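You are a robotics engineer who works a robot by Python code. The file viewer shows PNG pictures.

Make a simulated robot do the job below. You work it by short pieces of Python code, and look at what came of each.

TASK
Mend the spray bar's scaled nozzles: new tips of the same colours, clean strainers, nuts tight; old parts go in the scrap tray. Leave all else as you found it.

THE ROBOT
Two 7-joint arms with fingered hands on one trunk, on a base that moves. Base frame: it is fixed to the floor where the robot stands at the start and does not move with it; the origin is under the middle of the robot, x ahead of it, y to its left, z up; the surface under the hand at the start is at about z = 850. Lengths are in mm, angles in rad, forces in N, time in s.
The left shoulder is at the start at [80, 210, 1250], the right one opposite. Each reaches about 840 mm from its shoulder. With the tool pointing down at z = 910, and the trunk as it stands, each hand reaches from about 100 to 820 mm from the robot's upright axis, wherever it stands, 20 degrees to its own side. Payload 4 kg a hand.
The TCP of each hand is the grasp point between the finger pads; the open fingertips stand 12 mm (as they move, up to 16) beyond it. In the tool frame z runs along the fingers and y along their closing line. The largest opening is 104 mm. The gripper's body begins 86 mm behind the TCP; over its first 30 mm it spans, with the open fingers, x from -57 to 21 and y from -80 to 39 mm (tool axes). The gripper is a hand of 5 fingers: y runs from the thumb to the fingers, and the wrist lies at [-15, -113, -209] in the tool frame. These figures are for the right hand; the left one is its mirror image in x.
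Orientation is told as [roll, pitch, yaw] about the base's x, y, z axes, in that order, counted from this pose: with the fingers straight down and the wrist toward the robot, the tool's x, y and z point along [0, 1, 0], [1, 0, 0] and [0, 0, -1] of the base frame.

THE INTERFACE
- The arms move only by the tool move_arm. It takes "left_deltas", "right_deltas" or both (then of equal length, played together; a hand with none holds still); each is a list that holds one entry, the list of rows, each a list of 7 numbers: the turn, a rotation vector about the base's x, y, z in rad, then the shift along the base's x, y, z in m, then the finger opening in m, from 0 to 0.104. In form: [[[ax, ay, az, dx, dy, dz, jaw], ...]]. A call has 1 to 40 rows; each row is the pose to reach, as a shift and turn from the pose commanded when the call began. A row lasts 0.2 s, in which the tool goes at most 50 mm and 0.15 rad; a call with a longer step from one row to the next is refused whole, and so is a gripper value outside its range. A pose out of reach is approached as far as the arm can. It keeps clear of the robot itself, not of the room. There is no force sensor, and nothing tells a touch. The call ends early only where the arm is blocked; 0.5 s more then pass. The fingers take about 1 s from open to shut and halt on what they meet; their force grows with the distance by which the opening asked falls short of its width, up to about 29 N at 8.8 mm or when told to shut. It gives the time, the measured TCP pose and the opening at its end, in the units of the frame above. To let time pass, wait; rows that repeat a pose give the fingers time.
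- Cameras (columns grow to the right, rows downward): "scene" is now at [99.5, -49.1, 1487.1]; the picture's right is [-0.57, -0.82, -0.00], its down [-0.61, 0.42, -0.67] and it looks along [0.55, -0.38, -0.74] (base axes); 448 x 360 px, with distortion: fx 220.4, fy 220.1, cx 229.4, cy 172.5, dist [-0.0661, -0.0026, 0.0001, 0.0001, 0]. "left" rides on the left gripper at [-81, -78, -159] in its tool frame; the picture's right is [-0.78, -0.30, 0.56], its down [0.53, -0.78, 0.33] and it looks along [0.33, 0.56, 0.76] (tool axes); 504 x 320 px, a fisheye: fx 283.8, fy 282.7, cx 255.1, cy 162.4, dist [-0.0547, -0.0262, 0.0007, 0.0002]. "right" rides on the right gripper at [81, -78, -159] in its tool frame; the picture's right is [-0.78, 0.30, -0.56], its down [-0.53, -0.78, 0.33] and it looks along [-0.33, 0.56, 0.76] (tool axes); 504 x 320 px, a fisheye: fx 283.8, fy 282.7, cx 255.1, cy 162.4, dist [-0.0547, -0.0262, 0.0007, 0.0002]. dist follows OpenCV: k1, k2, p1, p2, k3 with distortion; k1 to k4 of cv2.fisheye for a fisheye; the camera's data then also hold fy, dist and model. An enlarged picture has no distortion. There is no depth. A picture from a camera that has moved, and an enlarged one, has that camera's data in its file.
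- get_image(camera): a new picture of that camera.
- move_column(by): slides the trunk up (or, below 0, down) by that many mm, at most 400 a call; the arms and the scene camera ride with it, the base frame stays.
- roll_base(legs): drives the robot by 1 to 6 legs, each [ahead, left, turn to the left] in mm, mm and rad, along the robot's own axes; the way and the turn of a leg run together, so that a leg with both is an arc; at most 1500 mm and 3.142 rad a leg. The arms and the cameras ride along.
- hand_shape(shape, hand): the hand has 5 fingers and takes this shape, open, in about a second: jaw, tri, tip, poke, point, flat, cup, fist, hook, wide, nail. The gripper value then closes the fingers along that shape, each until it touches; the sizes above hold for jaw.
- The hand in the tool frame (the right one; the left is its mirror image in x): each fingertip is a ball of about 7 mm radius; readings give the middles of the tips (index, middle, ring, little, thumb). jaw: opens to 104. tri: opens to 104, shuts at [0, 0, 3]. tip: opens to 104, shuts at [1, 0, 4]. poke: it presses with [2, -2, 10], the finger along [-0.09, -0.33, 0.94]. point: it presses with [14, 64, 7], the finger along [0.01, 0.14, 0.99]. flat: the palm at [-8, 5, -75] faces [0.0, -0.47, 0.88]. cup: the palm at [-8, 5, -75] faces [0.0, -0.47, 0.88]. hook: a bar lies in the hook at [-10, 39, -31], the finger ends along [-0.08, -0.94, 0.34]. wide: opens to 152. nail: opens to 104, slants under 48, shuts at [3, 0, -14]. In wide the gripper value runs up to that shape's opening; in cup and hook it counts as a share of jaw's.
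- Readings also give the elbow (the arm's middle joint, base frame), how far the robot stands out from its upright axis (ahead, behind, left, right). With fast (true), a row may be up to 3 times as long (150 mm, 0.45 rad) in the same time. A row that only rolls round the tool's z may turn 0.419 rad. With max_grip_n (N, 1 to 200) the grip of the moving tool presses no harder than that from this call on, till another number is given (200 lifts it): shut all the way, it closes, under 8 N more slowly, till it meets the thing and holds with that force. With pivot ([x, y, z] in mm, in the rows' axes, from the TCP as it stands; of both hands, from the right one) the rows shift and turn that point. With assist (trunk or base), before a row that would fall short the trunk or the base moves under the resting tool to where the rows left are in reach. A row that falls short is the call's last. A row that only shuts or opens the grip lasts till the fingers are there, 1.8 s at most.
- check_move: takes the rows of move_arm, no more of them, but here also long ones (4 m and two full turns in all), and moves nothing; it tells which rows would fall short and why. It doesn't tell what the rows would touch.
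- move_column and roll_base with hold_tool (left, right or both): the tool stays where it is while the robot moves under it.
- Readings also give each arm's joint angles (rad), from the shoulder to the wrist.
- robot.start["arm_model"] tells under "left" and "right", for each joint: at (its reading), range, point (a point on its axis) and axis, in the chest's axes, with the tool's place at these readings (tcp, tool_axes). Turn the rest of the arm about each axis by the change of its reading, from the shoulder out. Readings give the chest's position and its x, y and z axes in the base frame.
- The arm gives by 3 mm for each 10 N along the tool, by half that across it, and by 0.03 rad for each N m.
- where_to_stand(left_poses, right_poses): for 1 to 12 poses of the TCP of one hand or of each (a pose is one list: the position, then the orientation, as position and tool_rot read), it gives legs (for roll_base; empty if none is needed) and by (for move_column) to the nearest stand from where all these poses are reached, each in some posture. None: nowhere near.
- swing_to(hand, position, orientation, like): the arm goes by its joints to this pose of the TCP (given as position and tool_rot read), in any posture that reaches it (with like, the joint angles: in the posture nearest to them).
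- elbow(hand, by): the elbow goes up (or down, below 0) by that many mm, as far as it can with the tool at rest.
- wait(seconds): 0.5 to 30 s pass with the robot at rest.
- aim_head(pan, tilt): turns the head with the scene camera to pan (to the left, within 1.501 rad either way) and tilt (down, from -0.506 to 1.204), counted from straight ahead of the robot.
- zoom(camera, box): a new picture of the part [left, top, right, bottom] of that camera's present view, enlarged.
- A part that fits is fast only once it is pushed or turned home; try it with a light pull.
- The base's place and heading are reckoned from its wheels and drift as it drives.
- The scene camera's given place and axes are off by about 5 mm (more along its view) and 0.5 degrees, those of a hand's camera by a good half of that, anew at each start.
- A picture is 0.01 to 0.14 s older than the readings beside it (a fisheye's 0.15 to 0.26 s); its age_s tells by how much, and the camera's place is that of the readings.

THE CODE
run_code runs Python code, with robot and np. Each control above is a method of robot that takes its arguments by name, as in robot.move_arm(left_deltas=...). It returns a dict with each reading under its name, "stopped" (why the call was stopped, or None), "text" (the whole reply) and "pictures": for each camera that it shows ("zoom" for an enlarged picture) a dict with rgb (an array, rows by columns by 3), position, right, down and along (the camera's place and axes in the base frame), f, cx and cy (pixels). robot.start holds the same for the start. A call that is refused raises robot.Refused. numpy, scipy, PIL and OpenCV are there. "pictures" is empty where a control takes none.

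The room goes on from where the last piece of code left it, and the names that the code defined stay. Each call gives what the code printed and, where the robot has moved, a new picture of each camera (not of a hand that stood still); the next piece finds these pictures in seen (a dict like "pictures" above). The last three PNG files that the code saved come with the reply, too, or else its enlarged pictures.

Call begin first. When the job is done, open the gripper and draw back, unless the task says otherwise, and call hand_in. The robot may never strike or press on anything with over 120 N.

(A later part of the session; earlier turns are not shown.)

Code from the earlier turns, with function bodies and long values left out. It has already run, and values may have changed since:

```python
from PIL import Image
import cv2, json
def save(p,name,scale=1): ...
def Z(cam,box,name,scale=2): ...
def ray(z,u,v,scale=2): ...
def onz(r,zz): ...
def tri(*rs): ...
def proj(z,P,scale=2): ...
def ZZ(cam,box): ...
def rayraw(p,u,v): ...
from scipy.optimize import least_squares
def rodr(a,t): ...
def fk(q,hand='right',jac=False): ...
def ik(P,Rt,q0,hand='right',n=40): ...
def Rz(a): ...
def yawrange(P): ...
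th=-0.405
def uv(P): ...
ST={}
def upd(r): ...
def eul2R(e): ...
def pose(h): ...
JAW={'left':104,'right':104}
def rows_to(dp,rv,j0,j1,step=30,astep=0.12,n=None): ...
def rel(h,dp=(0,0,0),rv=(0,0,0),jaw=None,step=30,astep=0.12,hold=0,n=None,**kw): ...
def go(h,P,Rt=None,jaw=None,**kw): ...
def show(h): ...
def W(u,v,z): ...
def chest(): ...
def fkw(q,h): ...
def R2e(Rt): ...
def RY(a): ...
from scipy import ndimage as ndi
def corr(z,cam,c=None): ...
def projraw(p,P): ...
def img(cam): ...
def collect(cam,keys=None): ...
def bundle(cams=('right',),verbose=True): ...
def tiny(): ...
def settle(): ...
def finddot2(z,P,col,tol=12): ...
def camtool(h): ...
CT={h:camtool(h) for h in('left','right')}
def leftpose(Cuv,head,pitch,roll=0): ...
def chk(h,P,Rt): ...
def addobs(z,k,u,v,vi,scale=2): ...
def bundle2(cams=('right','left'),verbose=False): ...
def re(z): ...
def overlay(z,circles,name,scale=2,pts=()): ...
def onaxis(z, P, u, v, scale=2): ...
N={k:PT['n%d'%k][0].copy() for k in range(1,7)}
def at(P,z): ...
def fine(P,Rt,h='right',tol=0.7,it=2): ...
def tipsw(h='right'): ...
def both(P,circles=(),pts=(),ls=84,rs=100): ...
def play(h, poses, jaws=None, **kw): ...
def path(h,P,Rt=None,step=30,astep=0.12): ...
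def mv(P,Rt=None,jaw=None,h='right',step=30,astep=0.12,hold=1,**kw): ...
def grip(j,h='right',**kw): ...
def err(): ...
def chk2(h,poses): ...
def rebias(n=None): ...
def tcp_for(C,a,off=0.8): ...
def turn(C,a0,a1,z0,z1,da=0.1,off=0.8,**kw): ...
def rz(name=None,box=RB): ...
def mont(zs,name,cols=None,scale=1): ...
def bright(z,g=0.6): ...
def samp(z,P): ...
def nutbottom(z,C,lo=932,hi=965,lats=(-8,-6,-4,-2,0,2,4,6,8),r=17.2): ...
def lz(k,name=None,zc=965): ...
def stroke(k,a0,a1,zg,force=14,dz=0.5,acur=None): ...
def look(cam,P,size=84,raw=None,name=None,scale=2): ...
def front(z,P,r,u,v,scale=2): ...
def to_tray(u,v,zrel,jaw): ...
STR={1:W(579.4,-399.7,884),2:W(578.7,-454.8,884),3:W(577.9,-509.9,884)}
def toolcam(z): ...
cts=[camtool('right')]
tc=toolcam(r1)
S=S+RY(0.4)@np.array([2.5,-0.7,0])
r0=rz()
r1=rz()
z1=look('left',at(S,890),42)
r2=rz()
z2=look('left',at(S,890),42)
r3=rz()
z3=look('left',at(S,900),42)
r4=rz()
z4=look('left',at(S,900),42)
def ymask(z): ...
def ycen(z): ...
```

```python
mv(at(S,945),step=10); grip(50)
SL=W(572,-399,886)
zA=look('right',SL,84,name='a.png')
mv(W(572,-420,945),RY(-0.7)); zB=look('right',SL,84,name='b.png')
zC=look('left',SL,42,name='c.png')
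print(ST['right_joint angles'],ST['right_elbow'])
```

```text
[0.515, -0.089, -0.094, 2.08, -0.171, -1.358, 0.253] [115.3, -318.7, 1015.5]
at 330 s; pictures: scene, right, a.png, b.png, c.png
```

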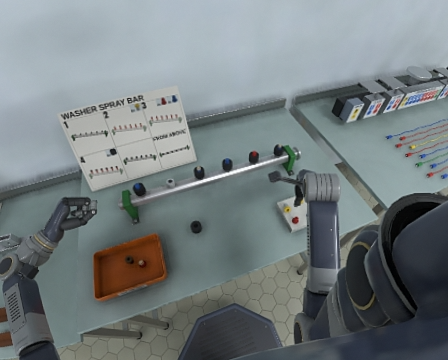

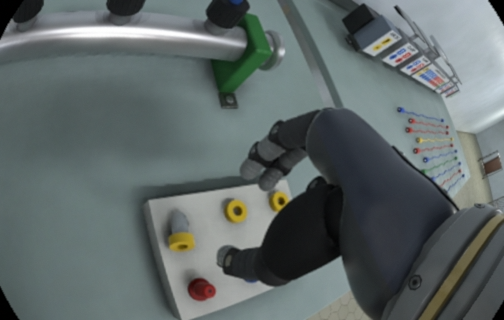

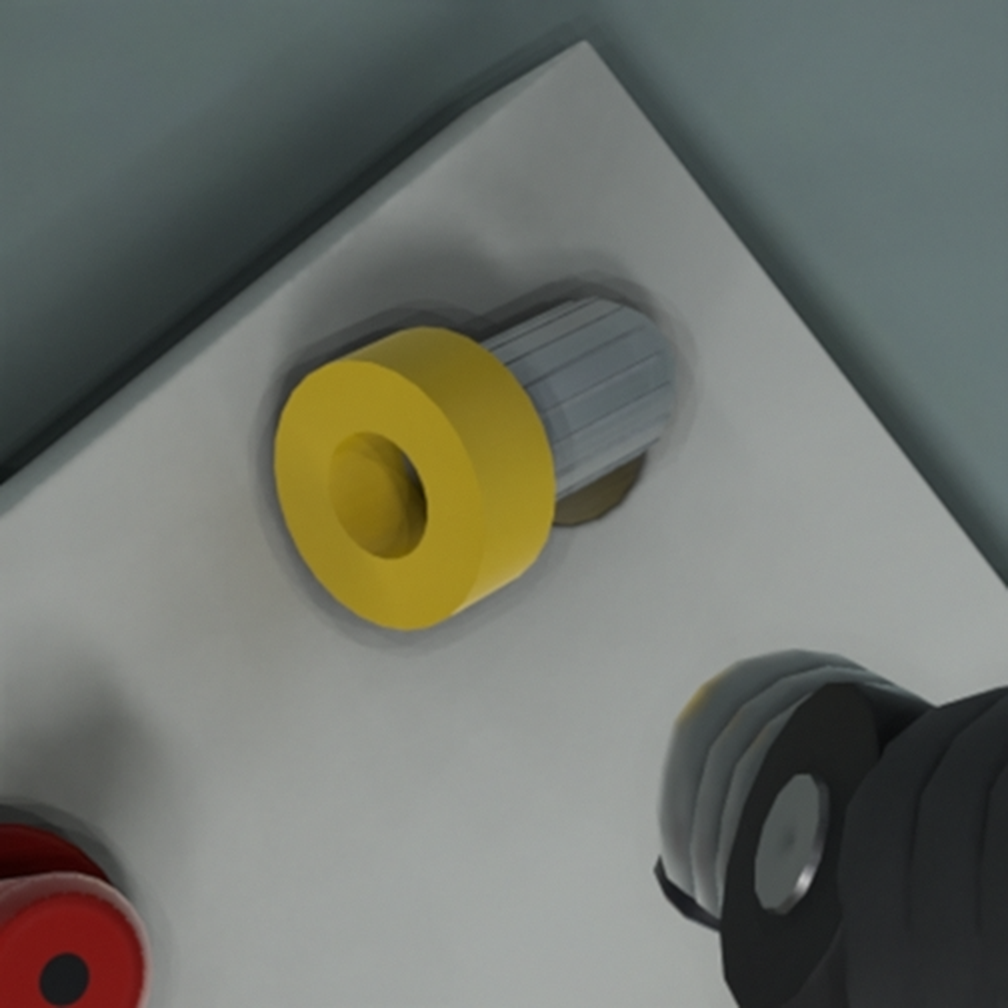

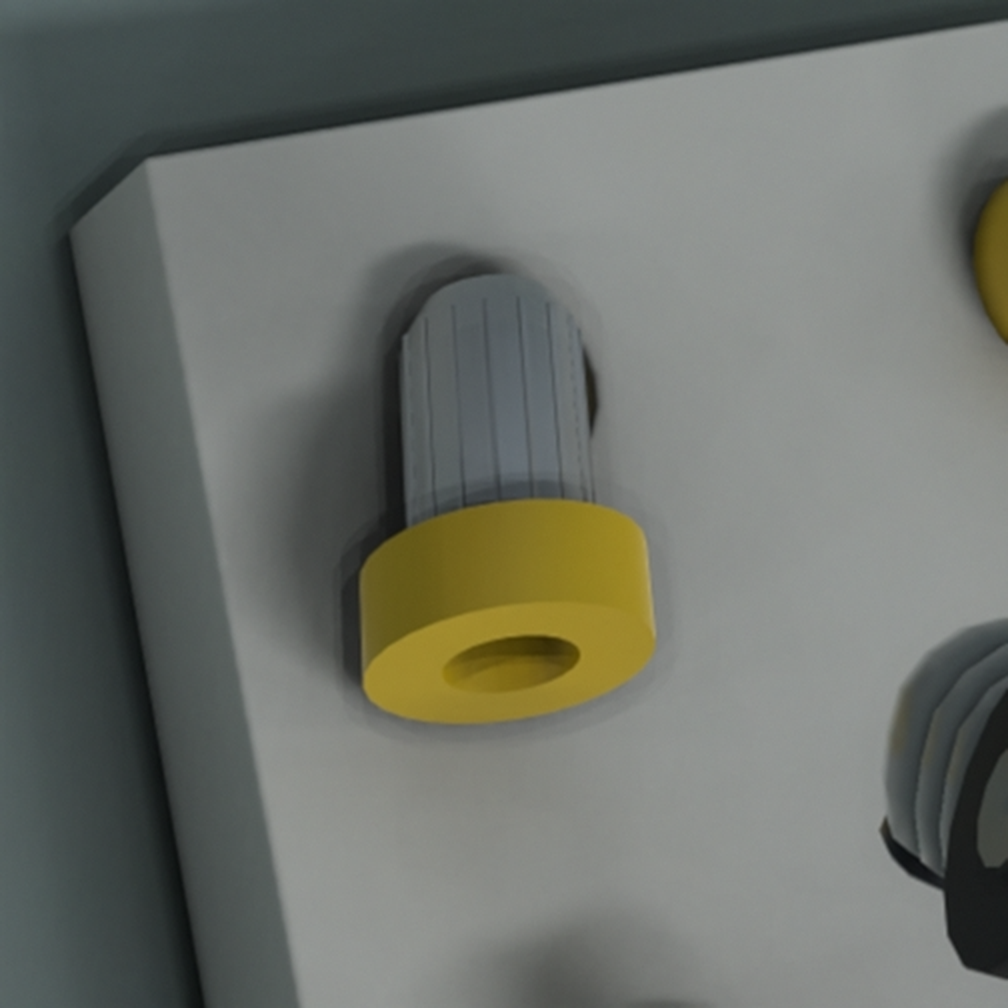

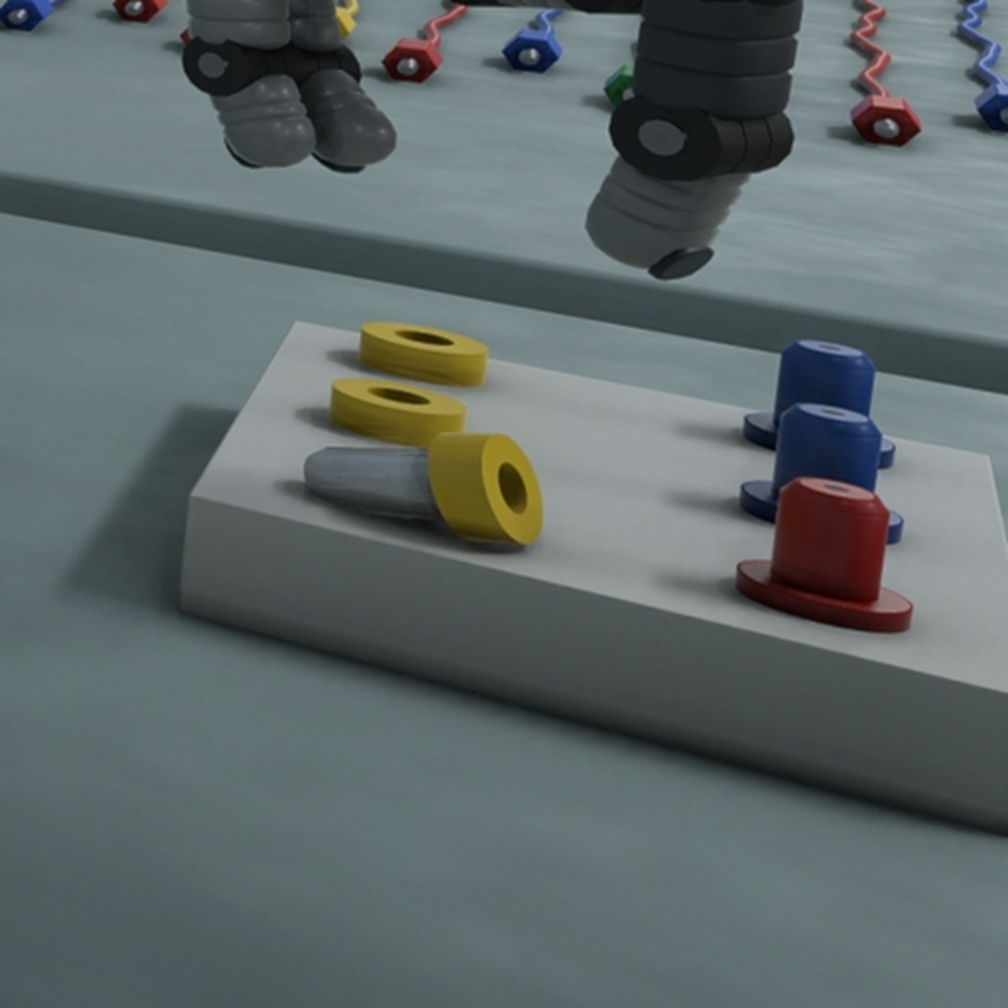

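```python
F,e=tri(ray(zA,379,495),ray(zB,510,663),ray(zC,512,487)); print(uv(F),e)
def axis_of(h,el): return Rz(th+h)@np.array([np.cos(el),0,np.sin(el)])
def circ(C,a,r,n=48):
    e1=np.cross(a,[0.3,0.2,1]) if abs(a[2])<0.9 else np.cross(a,[1,0,0]); e1/=np.linalg.norm(e1); e2=np.cross(a,e1)
    t=np.linspace(0,2*np.pi,n,endpoint=False); return C+r*(np.outer(np.cos(t),e1)+np.outer(np.sin(t),e2))
def projn(z,Ps,scale=1):
    q=np.array(Ps,float)-z['position']; w=q@z['along']
    return (np.c_[z['cx']+z['f']*(q@z['right'])/w, z['cy']+z['f']*(q@z['down'])/w]+0.5)*scale-0.5
ANG=np.linspace(0,2*np.pi,36,endpoint=False); DIRS=np.c_[np.cos(ANG),np.sin(ANG)]
def supp(m):
    yy,xx=np.nonzero(m); return (np.c_[xx,yy]@DIRS.T).max(0)+0.3
def blob(z,m,P):
    lab,n=ndi.label(ndi.binary_opening(m)); q=proj(z,P,1); best=None
    for i in range(1,n+1):
        yy,xx=np.nonzero(lab==i)
        if len(xx)<200: continue
        d=np.hypot(xx.mean()-q[0],yy.mean()-q[1])
        if best is None or d<best[0]: best=(d,i)
    return lab==best[1]
def ov2(z,sets,name,scale=2):
    im=np.array(Image.fromarray(z['rgb'].astype(np.uint8)).resize((z['rgb'].shape[1]*scale,z['rgb'].shape[0]*scale),Image.LANCZOS))
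    for Ps in sets:
        for q in projn(z,Ps,scale): cv2.circle(im,(int(round(q[0])),int(round(q[1]))),1,(0,255,0),-1)
    if name: Image.fromarray(im).save(name)
    return im
sp=[supp(blob(z,ymask(z),F)) for z in (zA,zB)]
def resf(x):
    a=axis_of(x[3],x[4]); Ps=np.r_[circ(x[:3],a,x[5]),circ(x[:3]+a*x[6],a,x[5])]
    return np.concatenate([(projn(z,Ps)@DIRS.T).max(0)-s+DIRS@o for z,s,o in zip((zA,zB),sp,(x[7:9],-x[7:9]))]+[x[7:9]*0.3,[(x[2]-F[2])*3]])
s=least_squares(resf,np.r_[F,-0.2,-0.2,10.4,8,0,0],loss='soft_l1'); x=s.x; print(uv(x[:3]),x[3:],np.abs(s.fun).mean())
F=x[:3].copy(); AX=axis_of(x[3],x[4])
sets=[circ(F,AX,x[5]),circ(F+AX*x[6],AX,x[5]),circ(F+AX*25,AX,6.7),circ(F+AX*28,AX,5)]
mont([ov2(z,sets,None,1) for z in (zA,zB,zC)],'a.png')
```

```text
[ 558.84 -390.84  889.19] [0.61, 0.47, 0.26]
[ 558.68 -391.16  889.22] [-0.28 -0.33 10.31  8.23  1.16 -3.95] 0.46664933525849167
at 330 s; pictures: a.png
```

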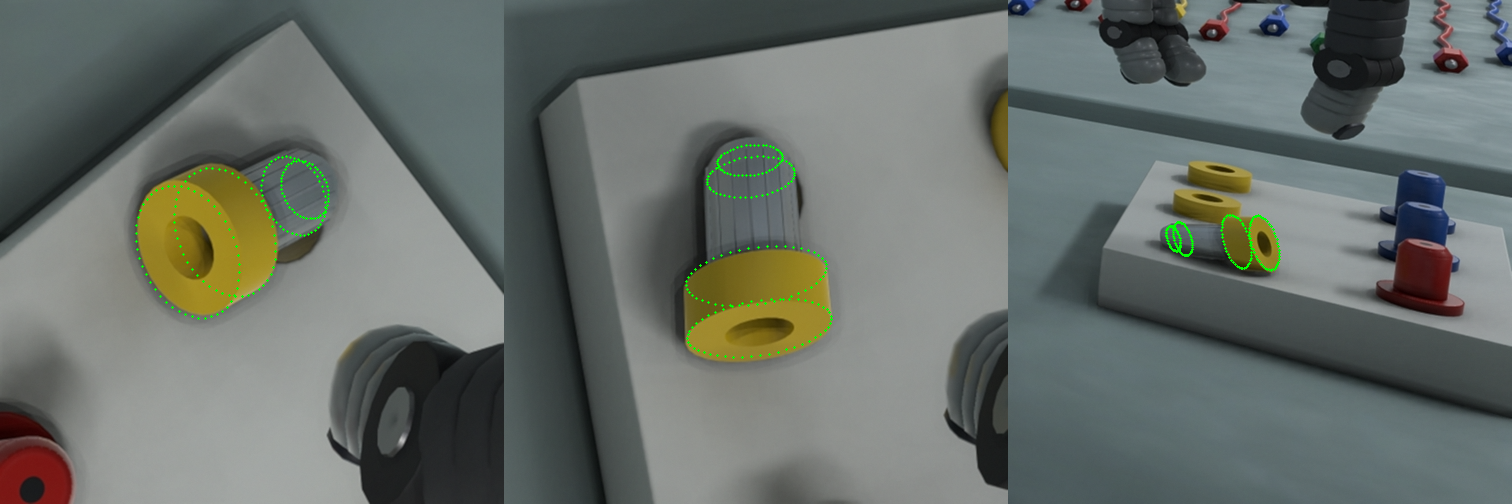

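```python
LY=dict(F=F.copy(),AX=AX.copy())
mv(W(620,-150,1040),RY(0.2),step=40)
def shape(s,h='right'):
    upd(robot.hand_shape(shape=s,hand=h)); JAW[h]=104
shape('nail'); zs=[];rs=[]
for j in (44,32,20):
    grip(j,max_grip_n=5); settle(); print(j,ST['right_opening'],ST['right_fingertips'],ST['right_position']); zs.append(bright(look('left',W(620,-150,1050),84))); rs.append(bright(rz()))
mont(zs+rs,'a.png')
```

```text
44 44.1 [[1.0, 28.9, -13.8], [-9.0, -4.4, -46.9], [-25.3, -7.5, -54.9], [-36.5, -7.9, -62.2], [-0.2, -28.5, -15.4]] [509.1, -384.0, 1040.4]
32 32.4 [[2.4, 23.2, -13.9], [-9.0, -4.4, -46.9], [-25.3, -7.5, -54.9], [-35.6, -8.1, -61.5], [2.1, -23.8, -15.3]] [509.1, -384.0, 1040.4]
20 20.1 [[2.2, 17.7, -12.8], [-9.0, -4.4, -46.9], [-24.2, -7.6, -55.0], [-35.6, -8.1, -61.5], [1.7, -17.3, -15.5]] [509.1, -384.0, 1040.4]
at 340 s; pictures: scene, right, a.png
```

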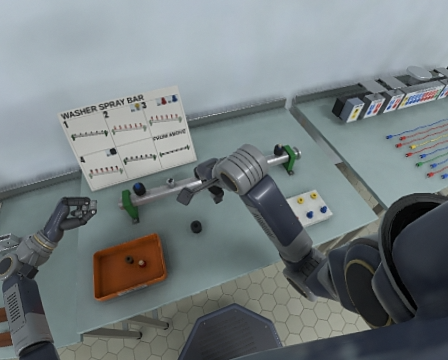

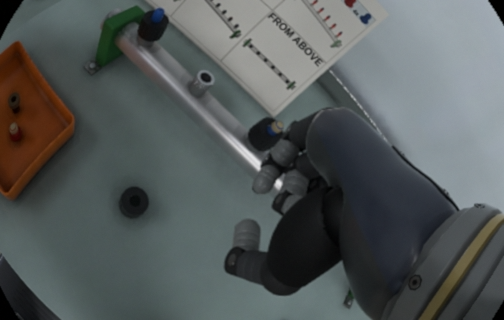

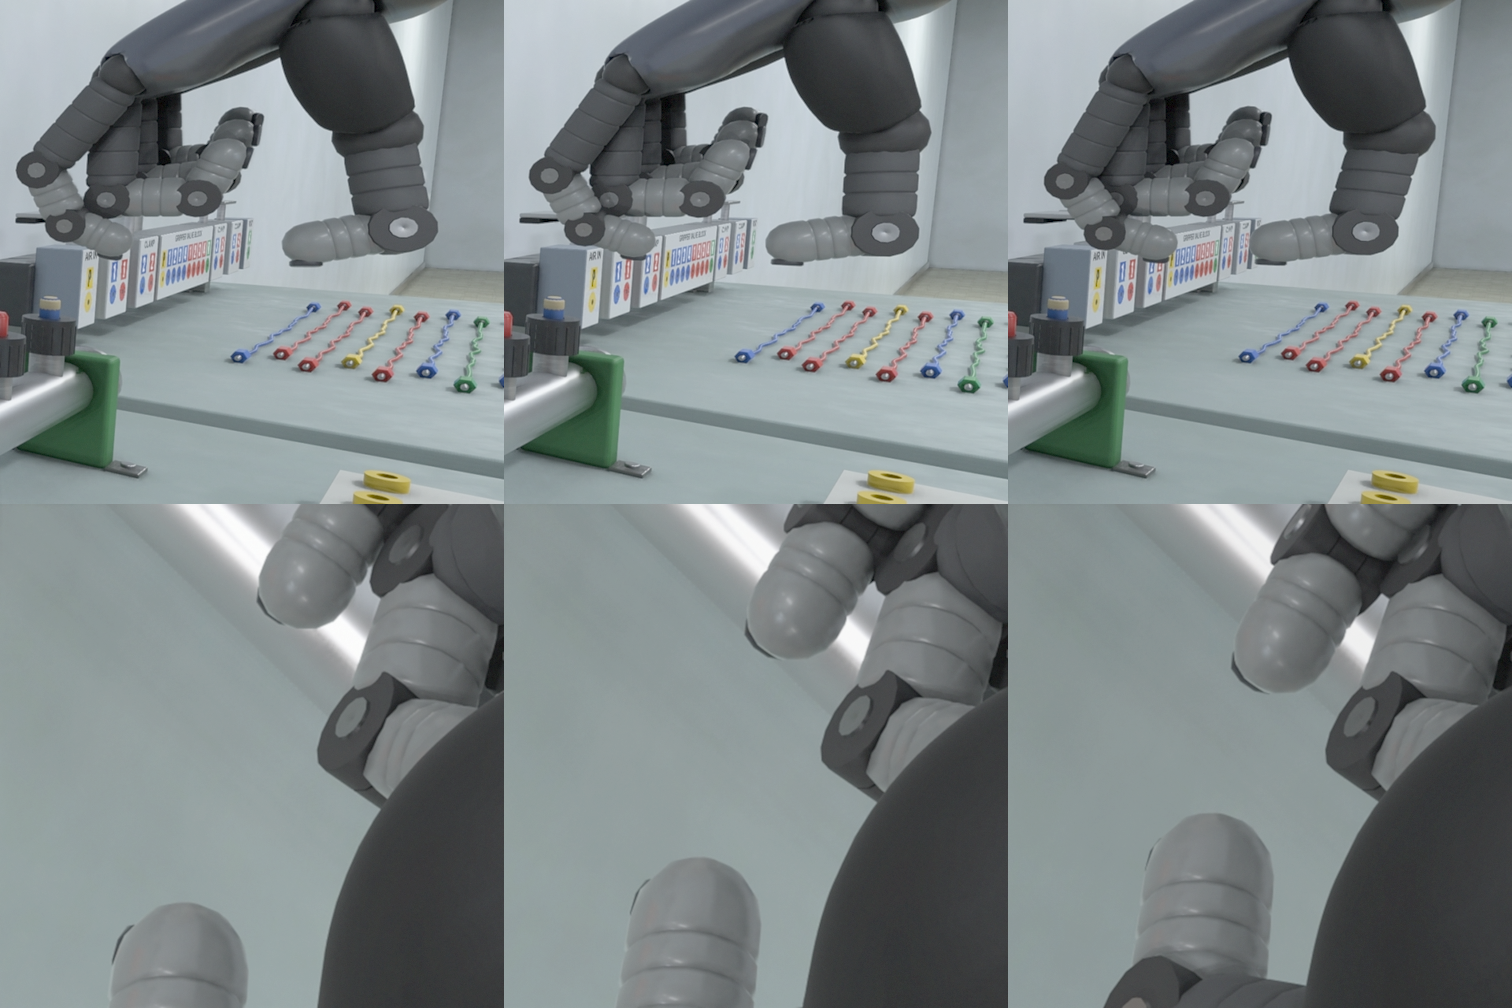

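```python
grip(32)
S2=STR[2]+W(0.3,-0.3,0); AN=0.43
def nailP(C,z,a=AN): return at(C,z)-RY(a)@np.array([2.2,0,0])
mv(nailP(S2,1000),RY(AN),step=40); mv(nailP(S2,905),step=25); print(err())
r0=rz(); z0=look('left',at(S2,890),56); zr=look('right',S2,120); overlay(zr,[(S2,10.3),(S2,4.8)],'b.png')
mv(nailP(S2,882),step=8); print(err()); r1=rz(); z1=look('left',at(S2,890),56)
mont([bright(z) for z in (r0,r1,z0,z1)],'a.png',cols=2); save(img('right'),'c.png',2)
```

```text
('err uv', [0.3, -0.1, 0.5], [5.0, 2.0, -1.0])
('err uv', [-0.1, -1.1, 2.3], [5.0, 2.0, -1.0])
at 346 s; pictures: scene, right, b.png, a.png, c.png
```

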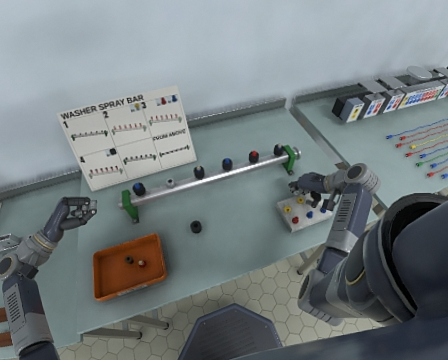

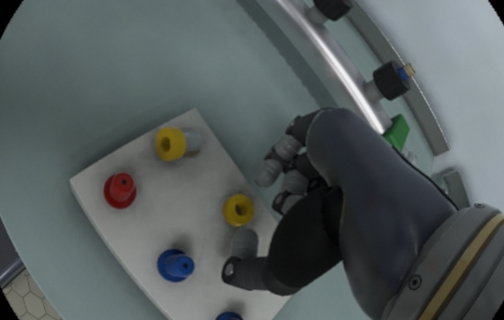

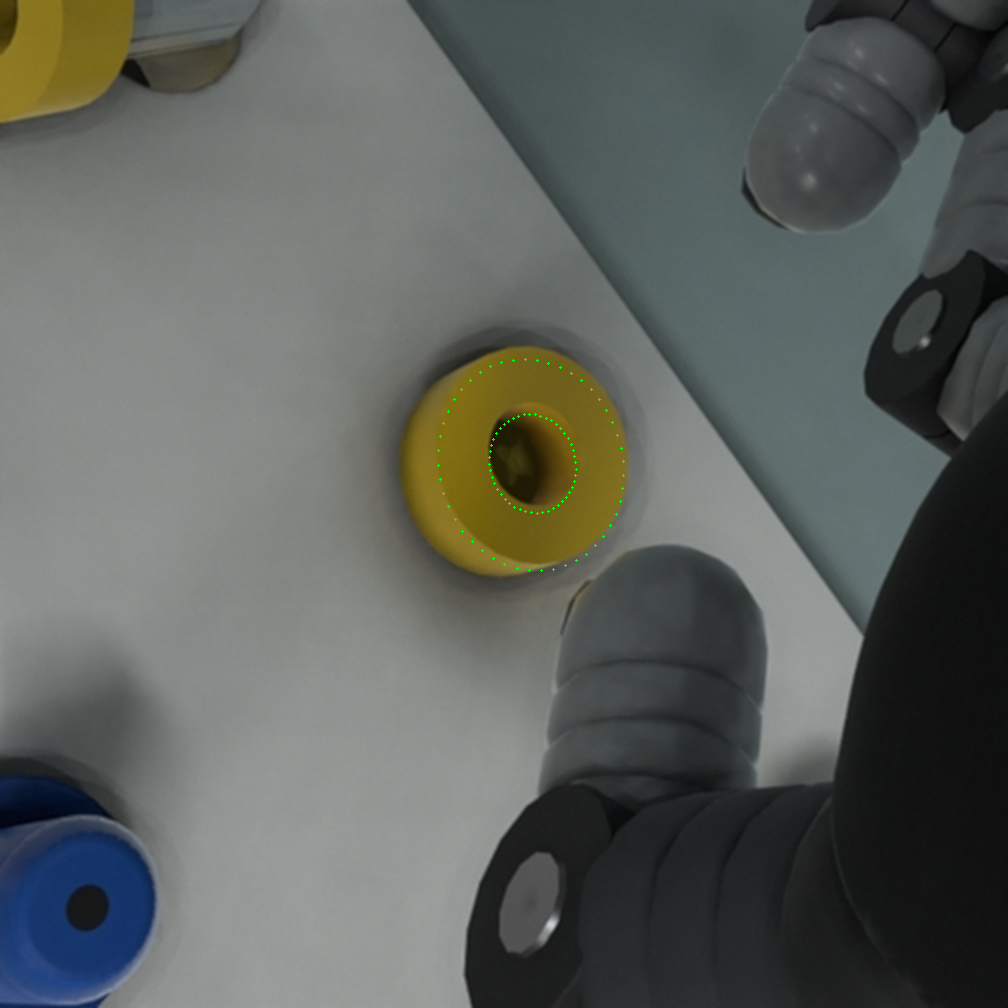

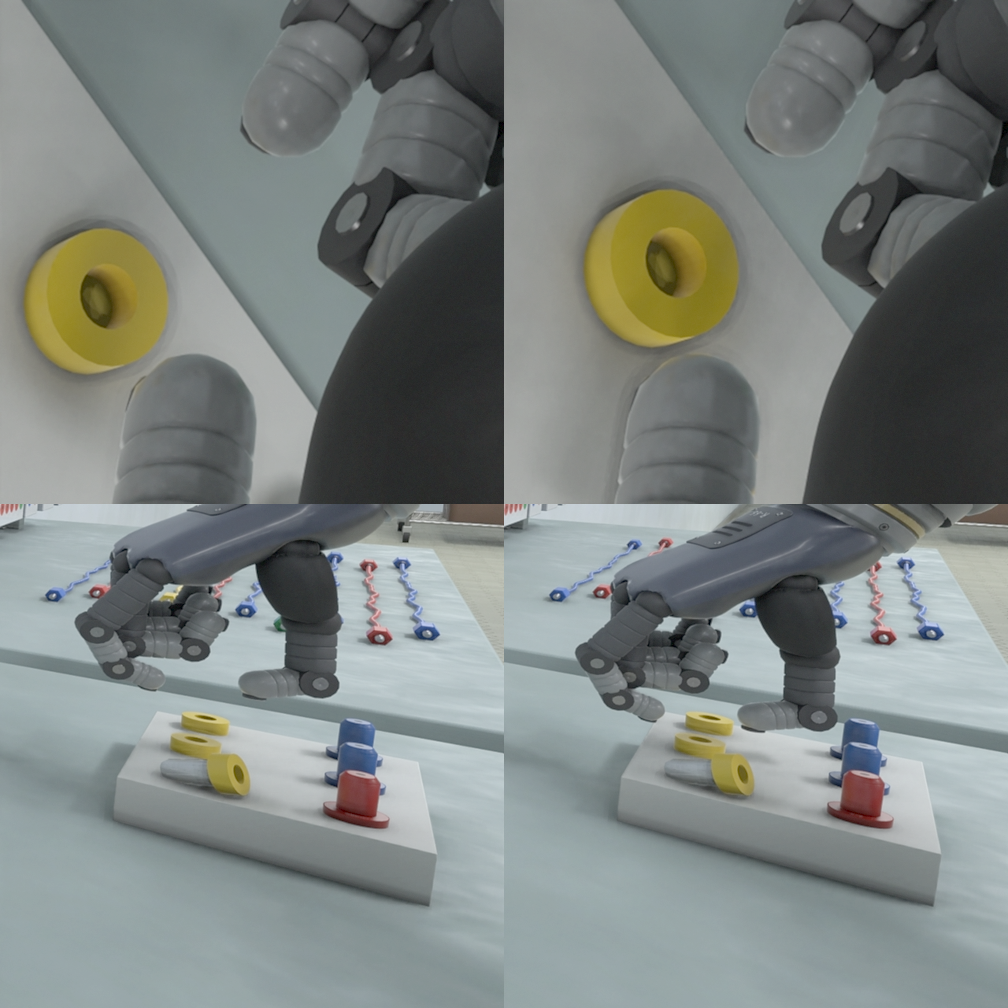

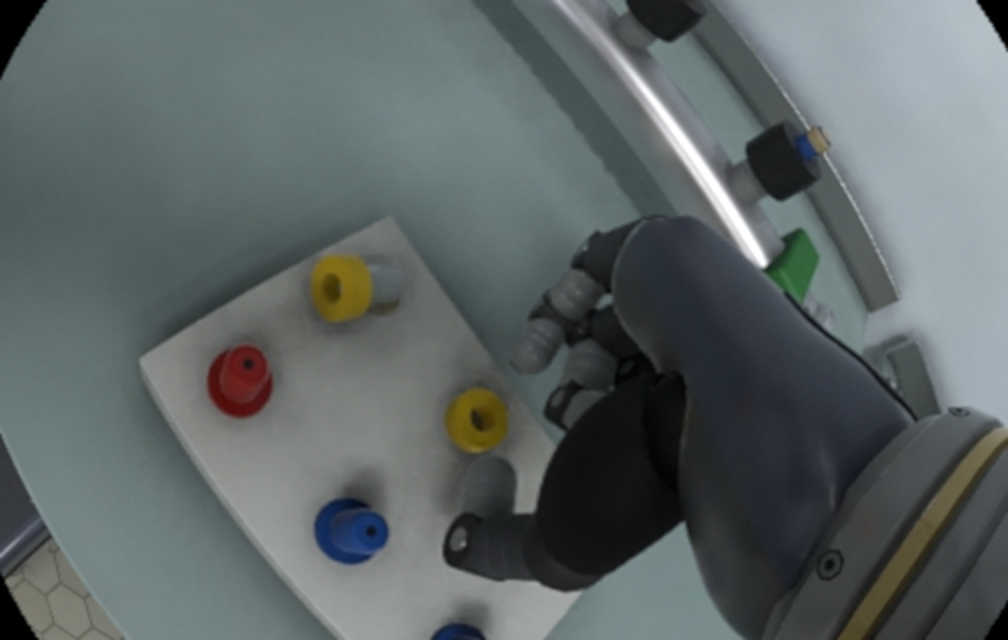

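```python
S2=S2+RY(AN)@np.array([0.3,0.8,0])
rs=[];zs=[]
for h in (873,871,869.5):
    mv(nailP(S2,h),step=5); print(h,err(),ST['right_fingertips']); rs.append(rz()); zs.append(look('left',at(S2,886),30)); print(ycen(rs[-1]))
mont([bright(z) for z in rs+zs],'a.png')
```

```text
873 ('err uv', [-0.9, -0.6, 0.6], [5.0, 2.0, -1.0]) [[1.8, 23.6, -13.5], [-9.0, -4.4, -46.9], [-24.2, -7.6, -55.0], [-35.6, -8.1, -61.5], [1.6, -24.1, -15.4]]
(np.float64(198.6), np.float64(256.5), 20102, np.int64(118), np.int64(277))
871 ('err uv', [-1.0, -0.7, 1.4], [5.0, 2.0, -1.0]) [[1.8, 23.6, -13.5], [-9.0, -4.4, -46.9], [-24.2, -7.6, -55.0], [-35.6, -8.1, -61.5], [1.6, -24.1, -15.4]]
(np.float64(204.7), np.float64(257.6), 20049, np.int64(125), np.int64(283))
869.5 ('err uv', [0.1, -0.8, 1.4], [5.0, 2.0, -3.0]) [[1.8, 23.6, -13.5], [-9.0, -4.4, -46.9], [-24.2, -7.6, -55.0], [-35.6, -8.1, -61.5], [1.6, -24.1, -15.4]]
(np.float64(216.8), np.float64(250.3), 20409, np.int64(136), np.int64(296))
at 348 s; pictures: scene, right, a.png
```

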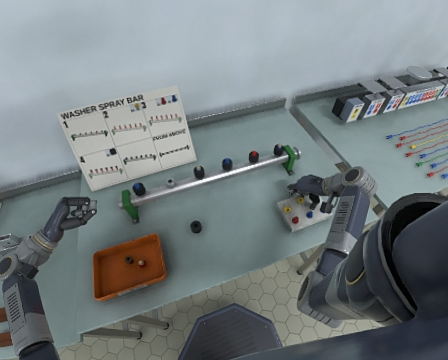

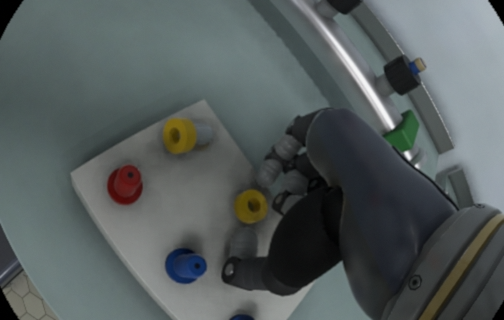

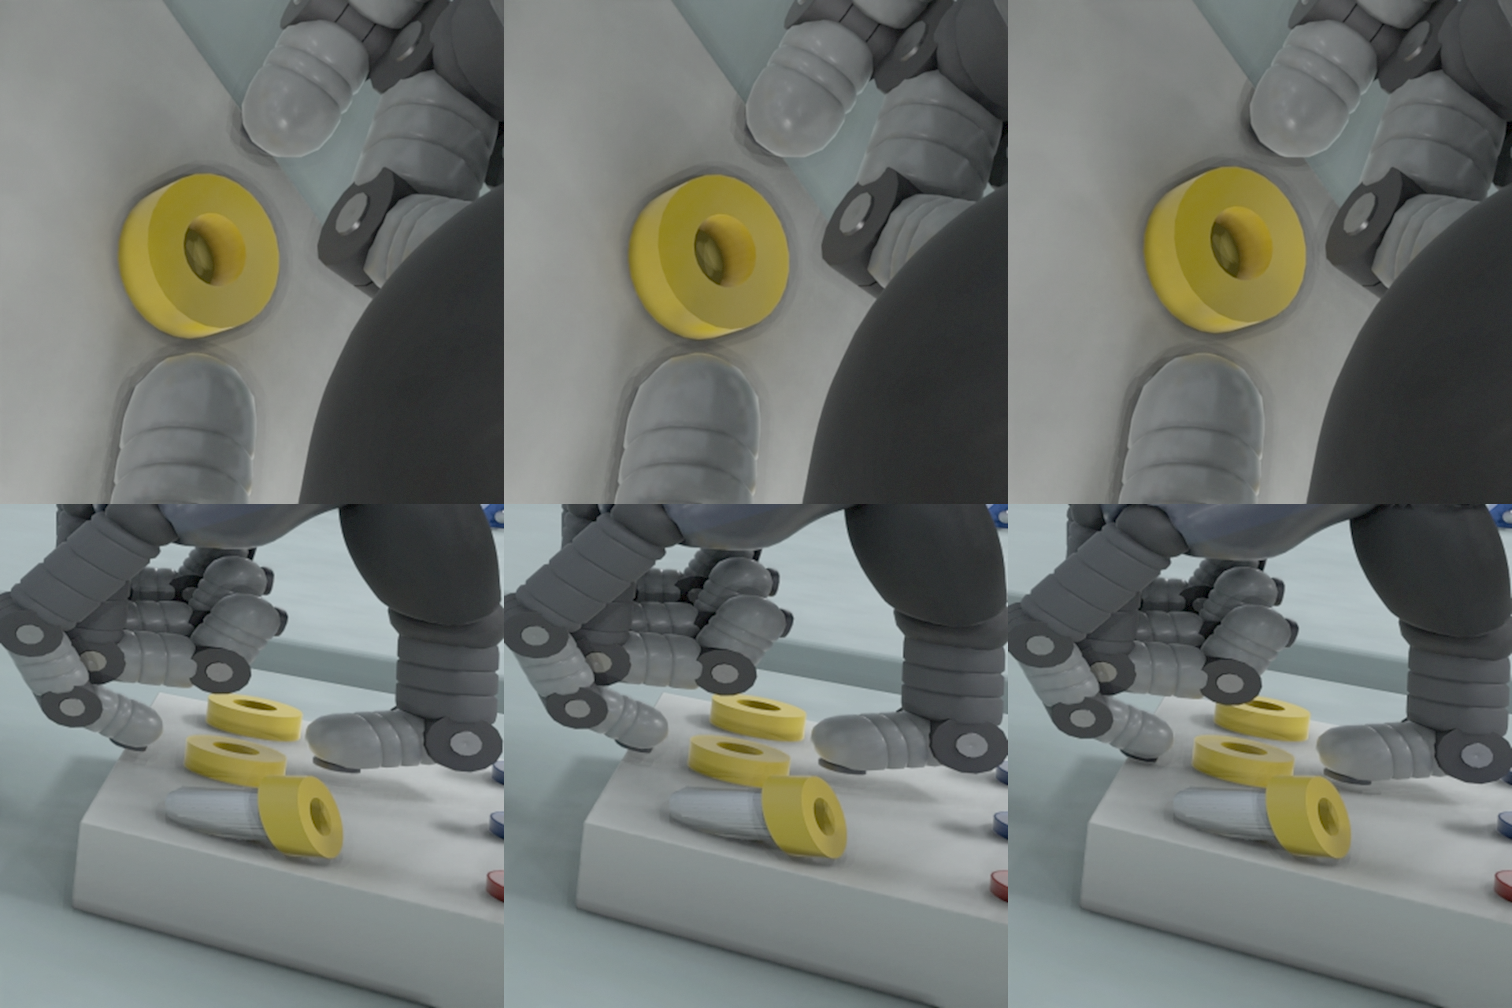

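```python
rs=[];zs=[]
for h in (868,866.5):
    mv(nailP(S2,h),step=5); settle(); print(h,err(),ST['right_fingertips']); rs.append(rz()); zs.append(look('left',at(S2,886),30)); print(ycen(rs[-1]))
mont([bright(z) for z in rs+zs],'a.png',cols=2)
tc=toolcam(rs[-1])
print('index',onz(ray(tc,290,108,1),-13.5),'thumb',onz(ray(tc,190,412,1),-15.4))
```

```text
868 ('err uv', [0.2, -0.9, 2.4], [6.0, 1.0, -1.0]) [[1.3, 23.2, -14.3], [-9.0, -4.4, -46.9], [-24.2, -7.6, -55.0], [-35.6, -8.1, -61.5], [1.6, -24.1, -15.4]]
(np.float64(224.1), np.float64(250.0), 20647, np.int64(143), np.int64(304))
866.5 ('err uv', [-0.4, -0.5, 2.4], [6.0, 1.0, -3.0]) [[1.7, 23.2, -13.5], [-9.0, -4.4, -46.9], [-24.2, -7.6, -55.0], [-35.6, -8.1, -61.5], [1.6, -24.1, -15.4]]
(np.float64(224.2), np.float64(249.2), 20946, np.int64(142), np.int64(305))
index [  2.88  24.79 -13.5 ] thumb [  3.3  -22.28 -15.4 ]
at 350 s; pictures: scene, a.png
```

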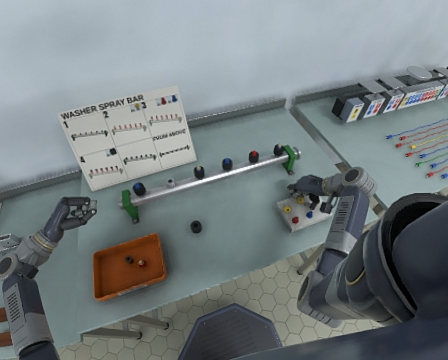

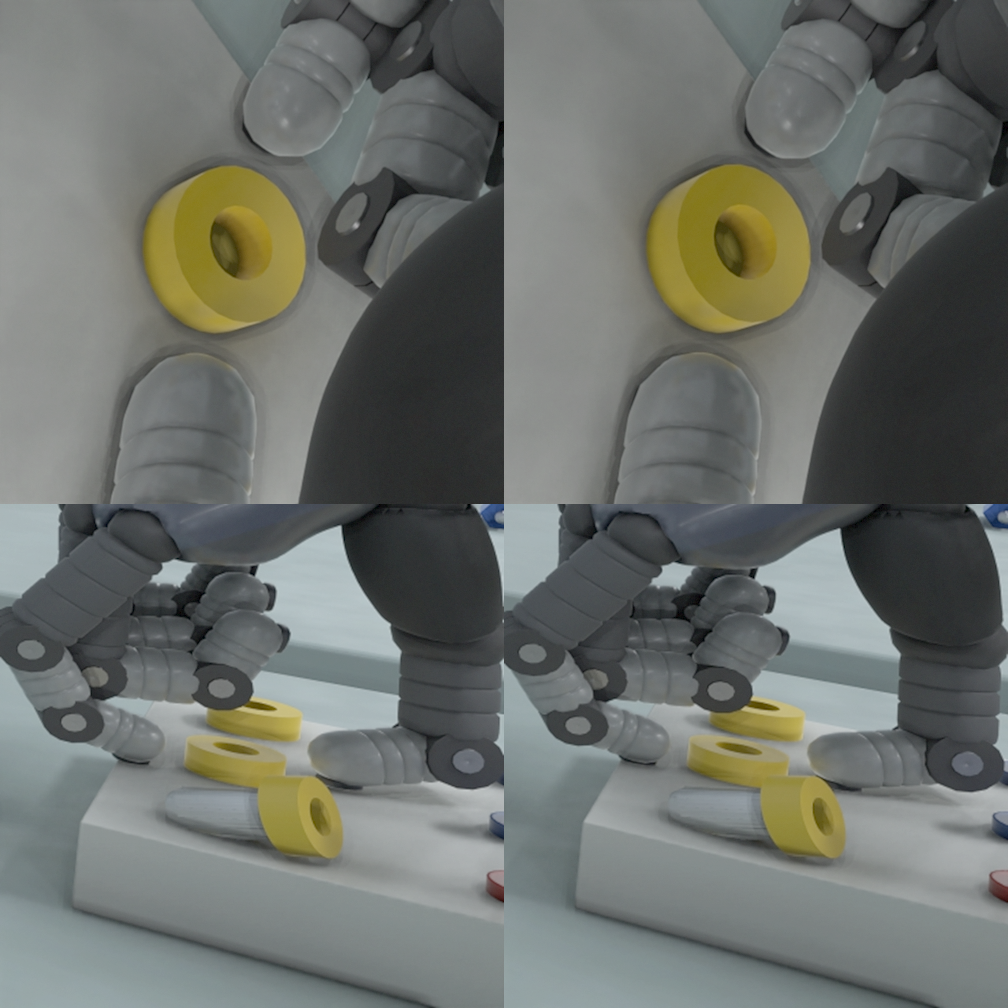

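```python
mv(nailP(S2,867.5))
grip(0,max_grip_n=5); settle(); print(ST['right_opening'],ST['right_fingertips'],err()); rs=[rz()]; zs=[look('left',at(S2,890),30)]
mv(nailP(S2,880),step=8); print(ST['right_opening'],ST['right_fingertips'],err()); rs.append(rz()); zs.append(look('left',at(S2,890),30))
robot.wait(seconds=8); settle(); print(ST['right_opening'],ST['right_fingertips']); rs.append(rz()); zs.append(look('left',at(S2,890),30))
print([ycen(r) for r in rs])
mont([bright(z) for z in rs+zs],'a.png')
```

```text
15.5 [[3.8, 13.8, -14.0], [-8.6, -3.3, -54.0], [-24.5, -6.9, -62.1], [-36.1, -7.7, -67.3], [2.7, -16.0, -14.6]] ('err uv', [-0.2, -0.1, 1.3], [6.0, 1.0, -3.0])
15.1 [[3.8, 13.8, -14.0], [-9.3, -3.2, -56.8], [-24.6, -5.9, -64.5], [-36.0, -6.3, -69.5], [2.7, -16.0, -14.6]] ('err uv', [0.3, -0.9, 0.3], [5.0, 2.0, -3.0])
15.2 [[3.8, 13.8, -14.0], [-9.3, -3.2, -56.8], [-25.6, -4.8, -64.2], [-36.0, -6.3, -69.5], [1.6, -16.4, -14.5]]
[(np.float64(222.4), np.float64(246.4), 17515, np.int64(140), np.int64(302)), (np.float64(223.5), np.float64(247.9), 17277, np.int64(140), np.int64(303)), (np.float64(224.4), np.float64(250.2), 17421, np.int64(142), np.int64(304))]
at 362 s; pictures: scene, right, a.png
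```

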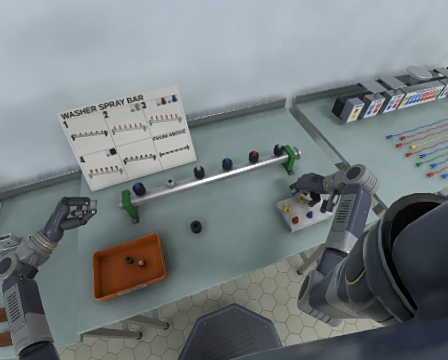

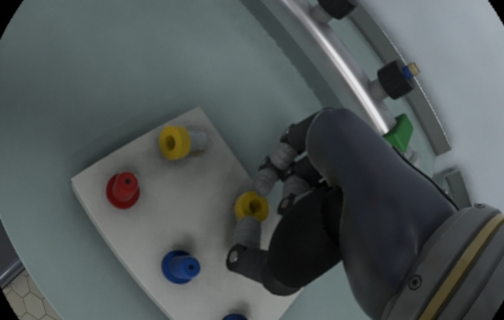

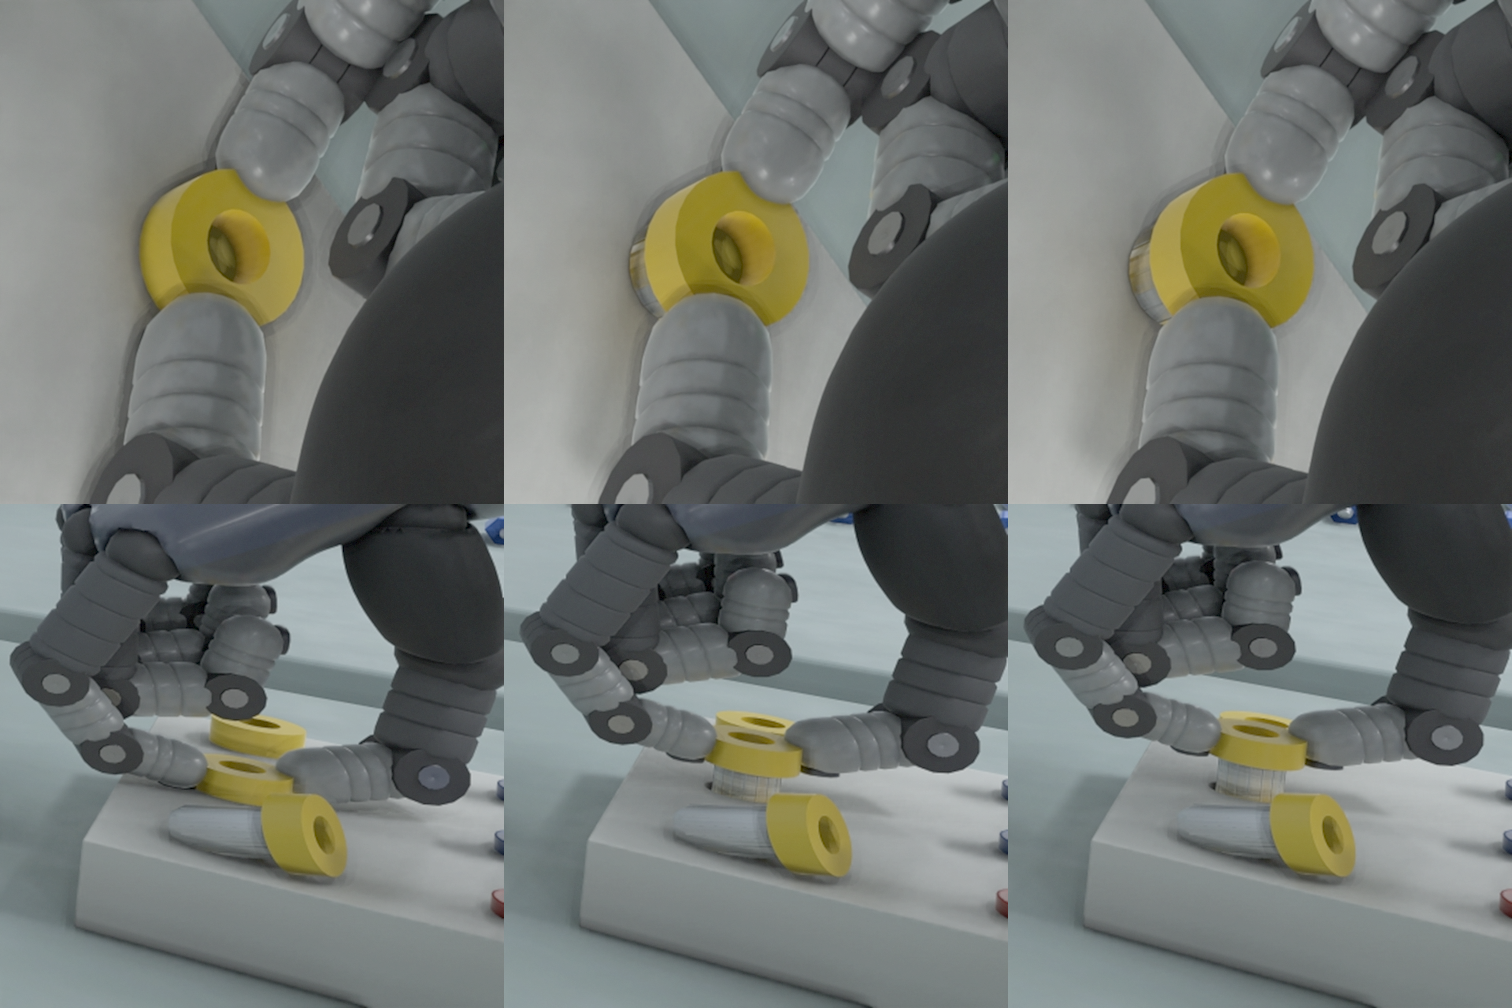

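```python
mv(nailP(S2,910),step=8); ra=rz(); print(ST['right_opening'],ycen(ra))
mv(nailP(S2,1000),step=25); rb=rz(); print(ST['right_opening'],ycen(rb))
mv(nailP(N[2]-W(80,0,0),1000),step=35,hold=0); mv(nailP(N[2],985),step=20); mv(nailP(N[2],977),step=8); print(ST['right_opening'],err())
r1=rz('r.png'); z1=lz(2,'l.png'); print(ycen(r1))
```

```text
15.2 (np.float64(225.2), np.float64(250.4), 17171, np.int64(143), np.int64(304))
15.1 (np.float64(225.8), np.float64(250.6), 17224, np.int64(143), np.int64(305))
14.8 ('err uv', [-1.4, -0.9, -1.2], [-1.0, 0.0, -2.0])
(np.float64(222.9), np.float64(250.6), 17408, np.int64(140), np.int64(303))
at 370 s; pictures: scene, right, r.png, l.png
```

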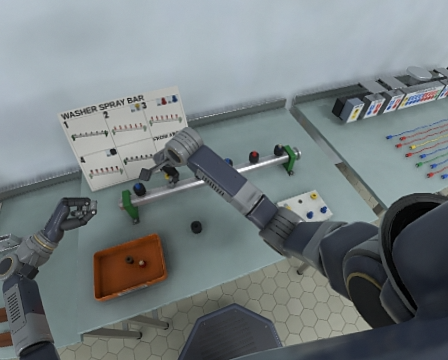

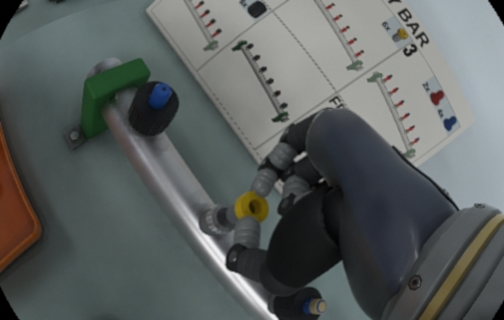

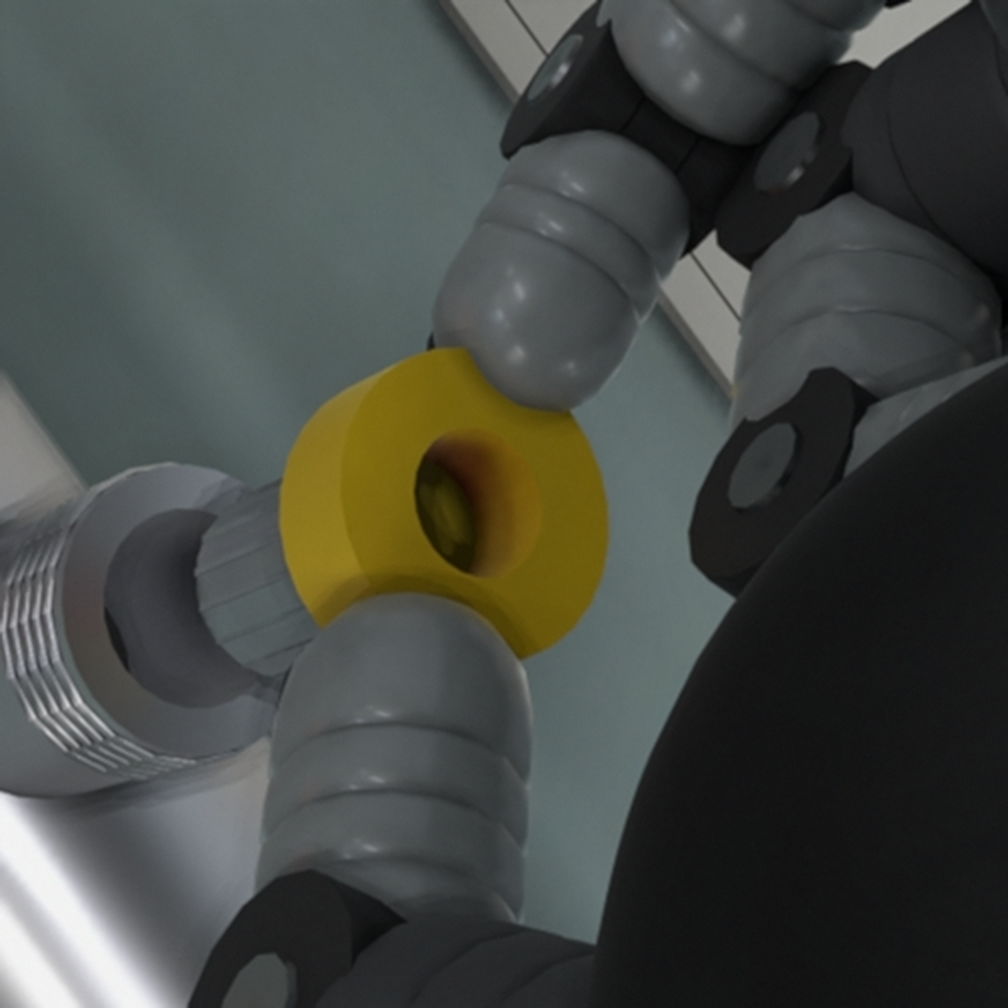

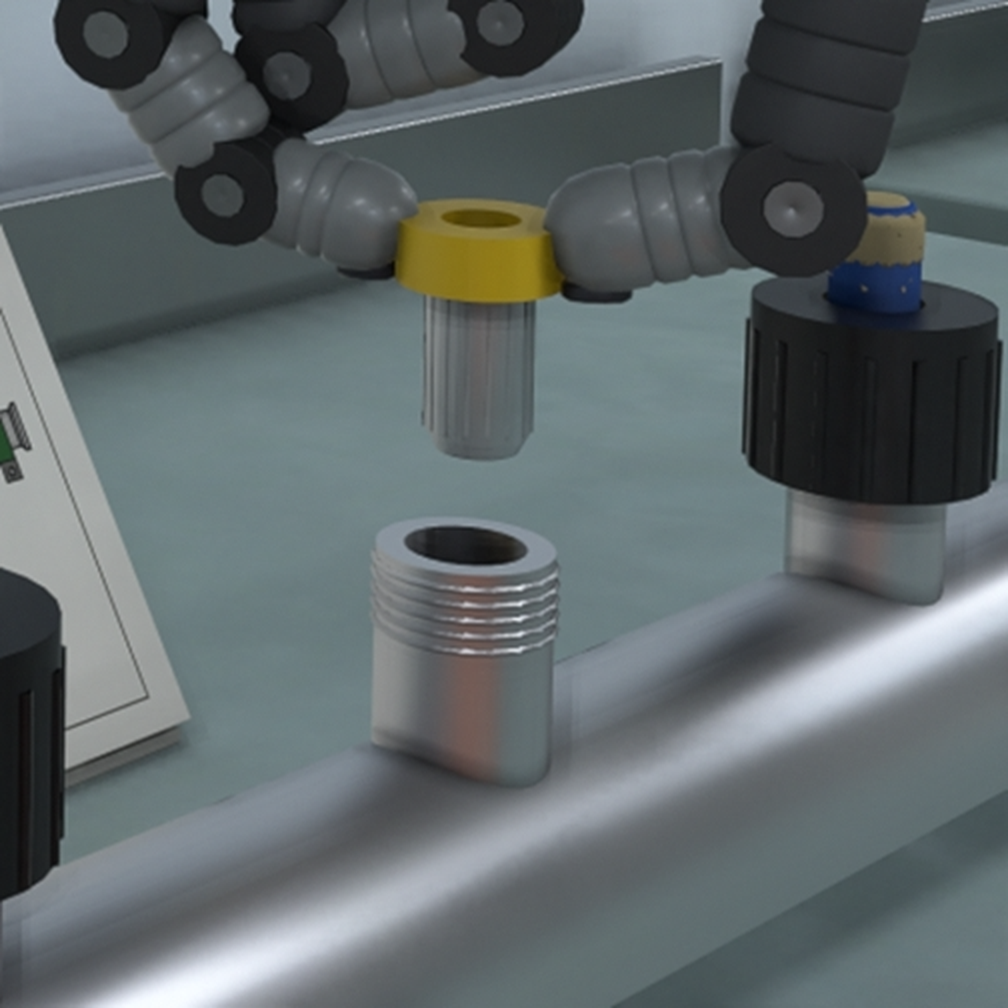

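```python
DN=np.array([0,0,-1.])
def rel2(zr,zl,qb_r,qb_l):
    # shift the right camera so that both rays meet in the reference point
    B,e=tri(ray(zr,*qb_r),ray(zl,*qb_l)); p,d=ray(zl,*qb_l); Bl=p+d*((B-p)@d); p2,d2=ray(zr,*qb_r); Br=p2+d2*((B-p2)@d2)
    o=dict(zr); o['position']=zr['position']+Bl-Br; return Bl,o
B,r1c=rel2(r1,z1,(190,607),(466,545)); T,e=tri(ray(r1c,478,503),ray(z1,481,218)); print(uv(B),uv(T-B),e)
sets=[circ(B,DN,7.6),circ(B,DN,11.2),circ(T,DN,10.3),circ(T+8*DN,DN,10.3),circ(T+27*DN,DN,6.7),circ(T+30*DN,DN,5)]
ov2(r1c,sets,'r.png'); ov2(z1,sets,'l.png');
```

```text
[763.65 -50.68 954.75] [-2.22  1.37 43.34] [0.45, 0.45]
at 370 s; pictures: r.png, l.png
```

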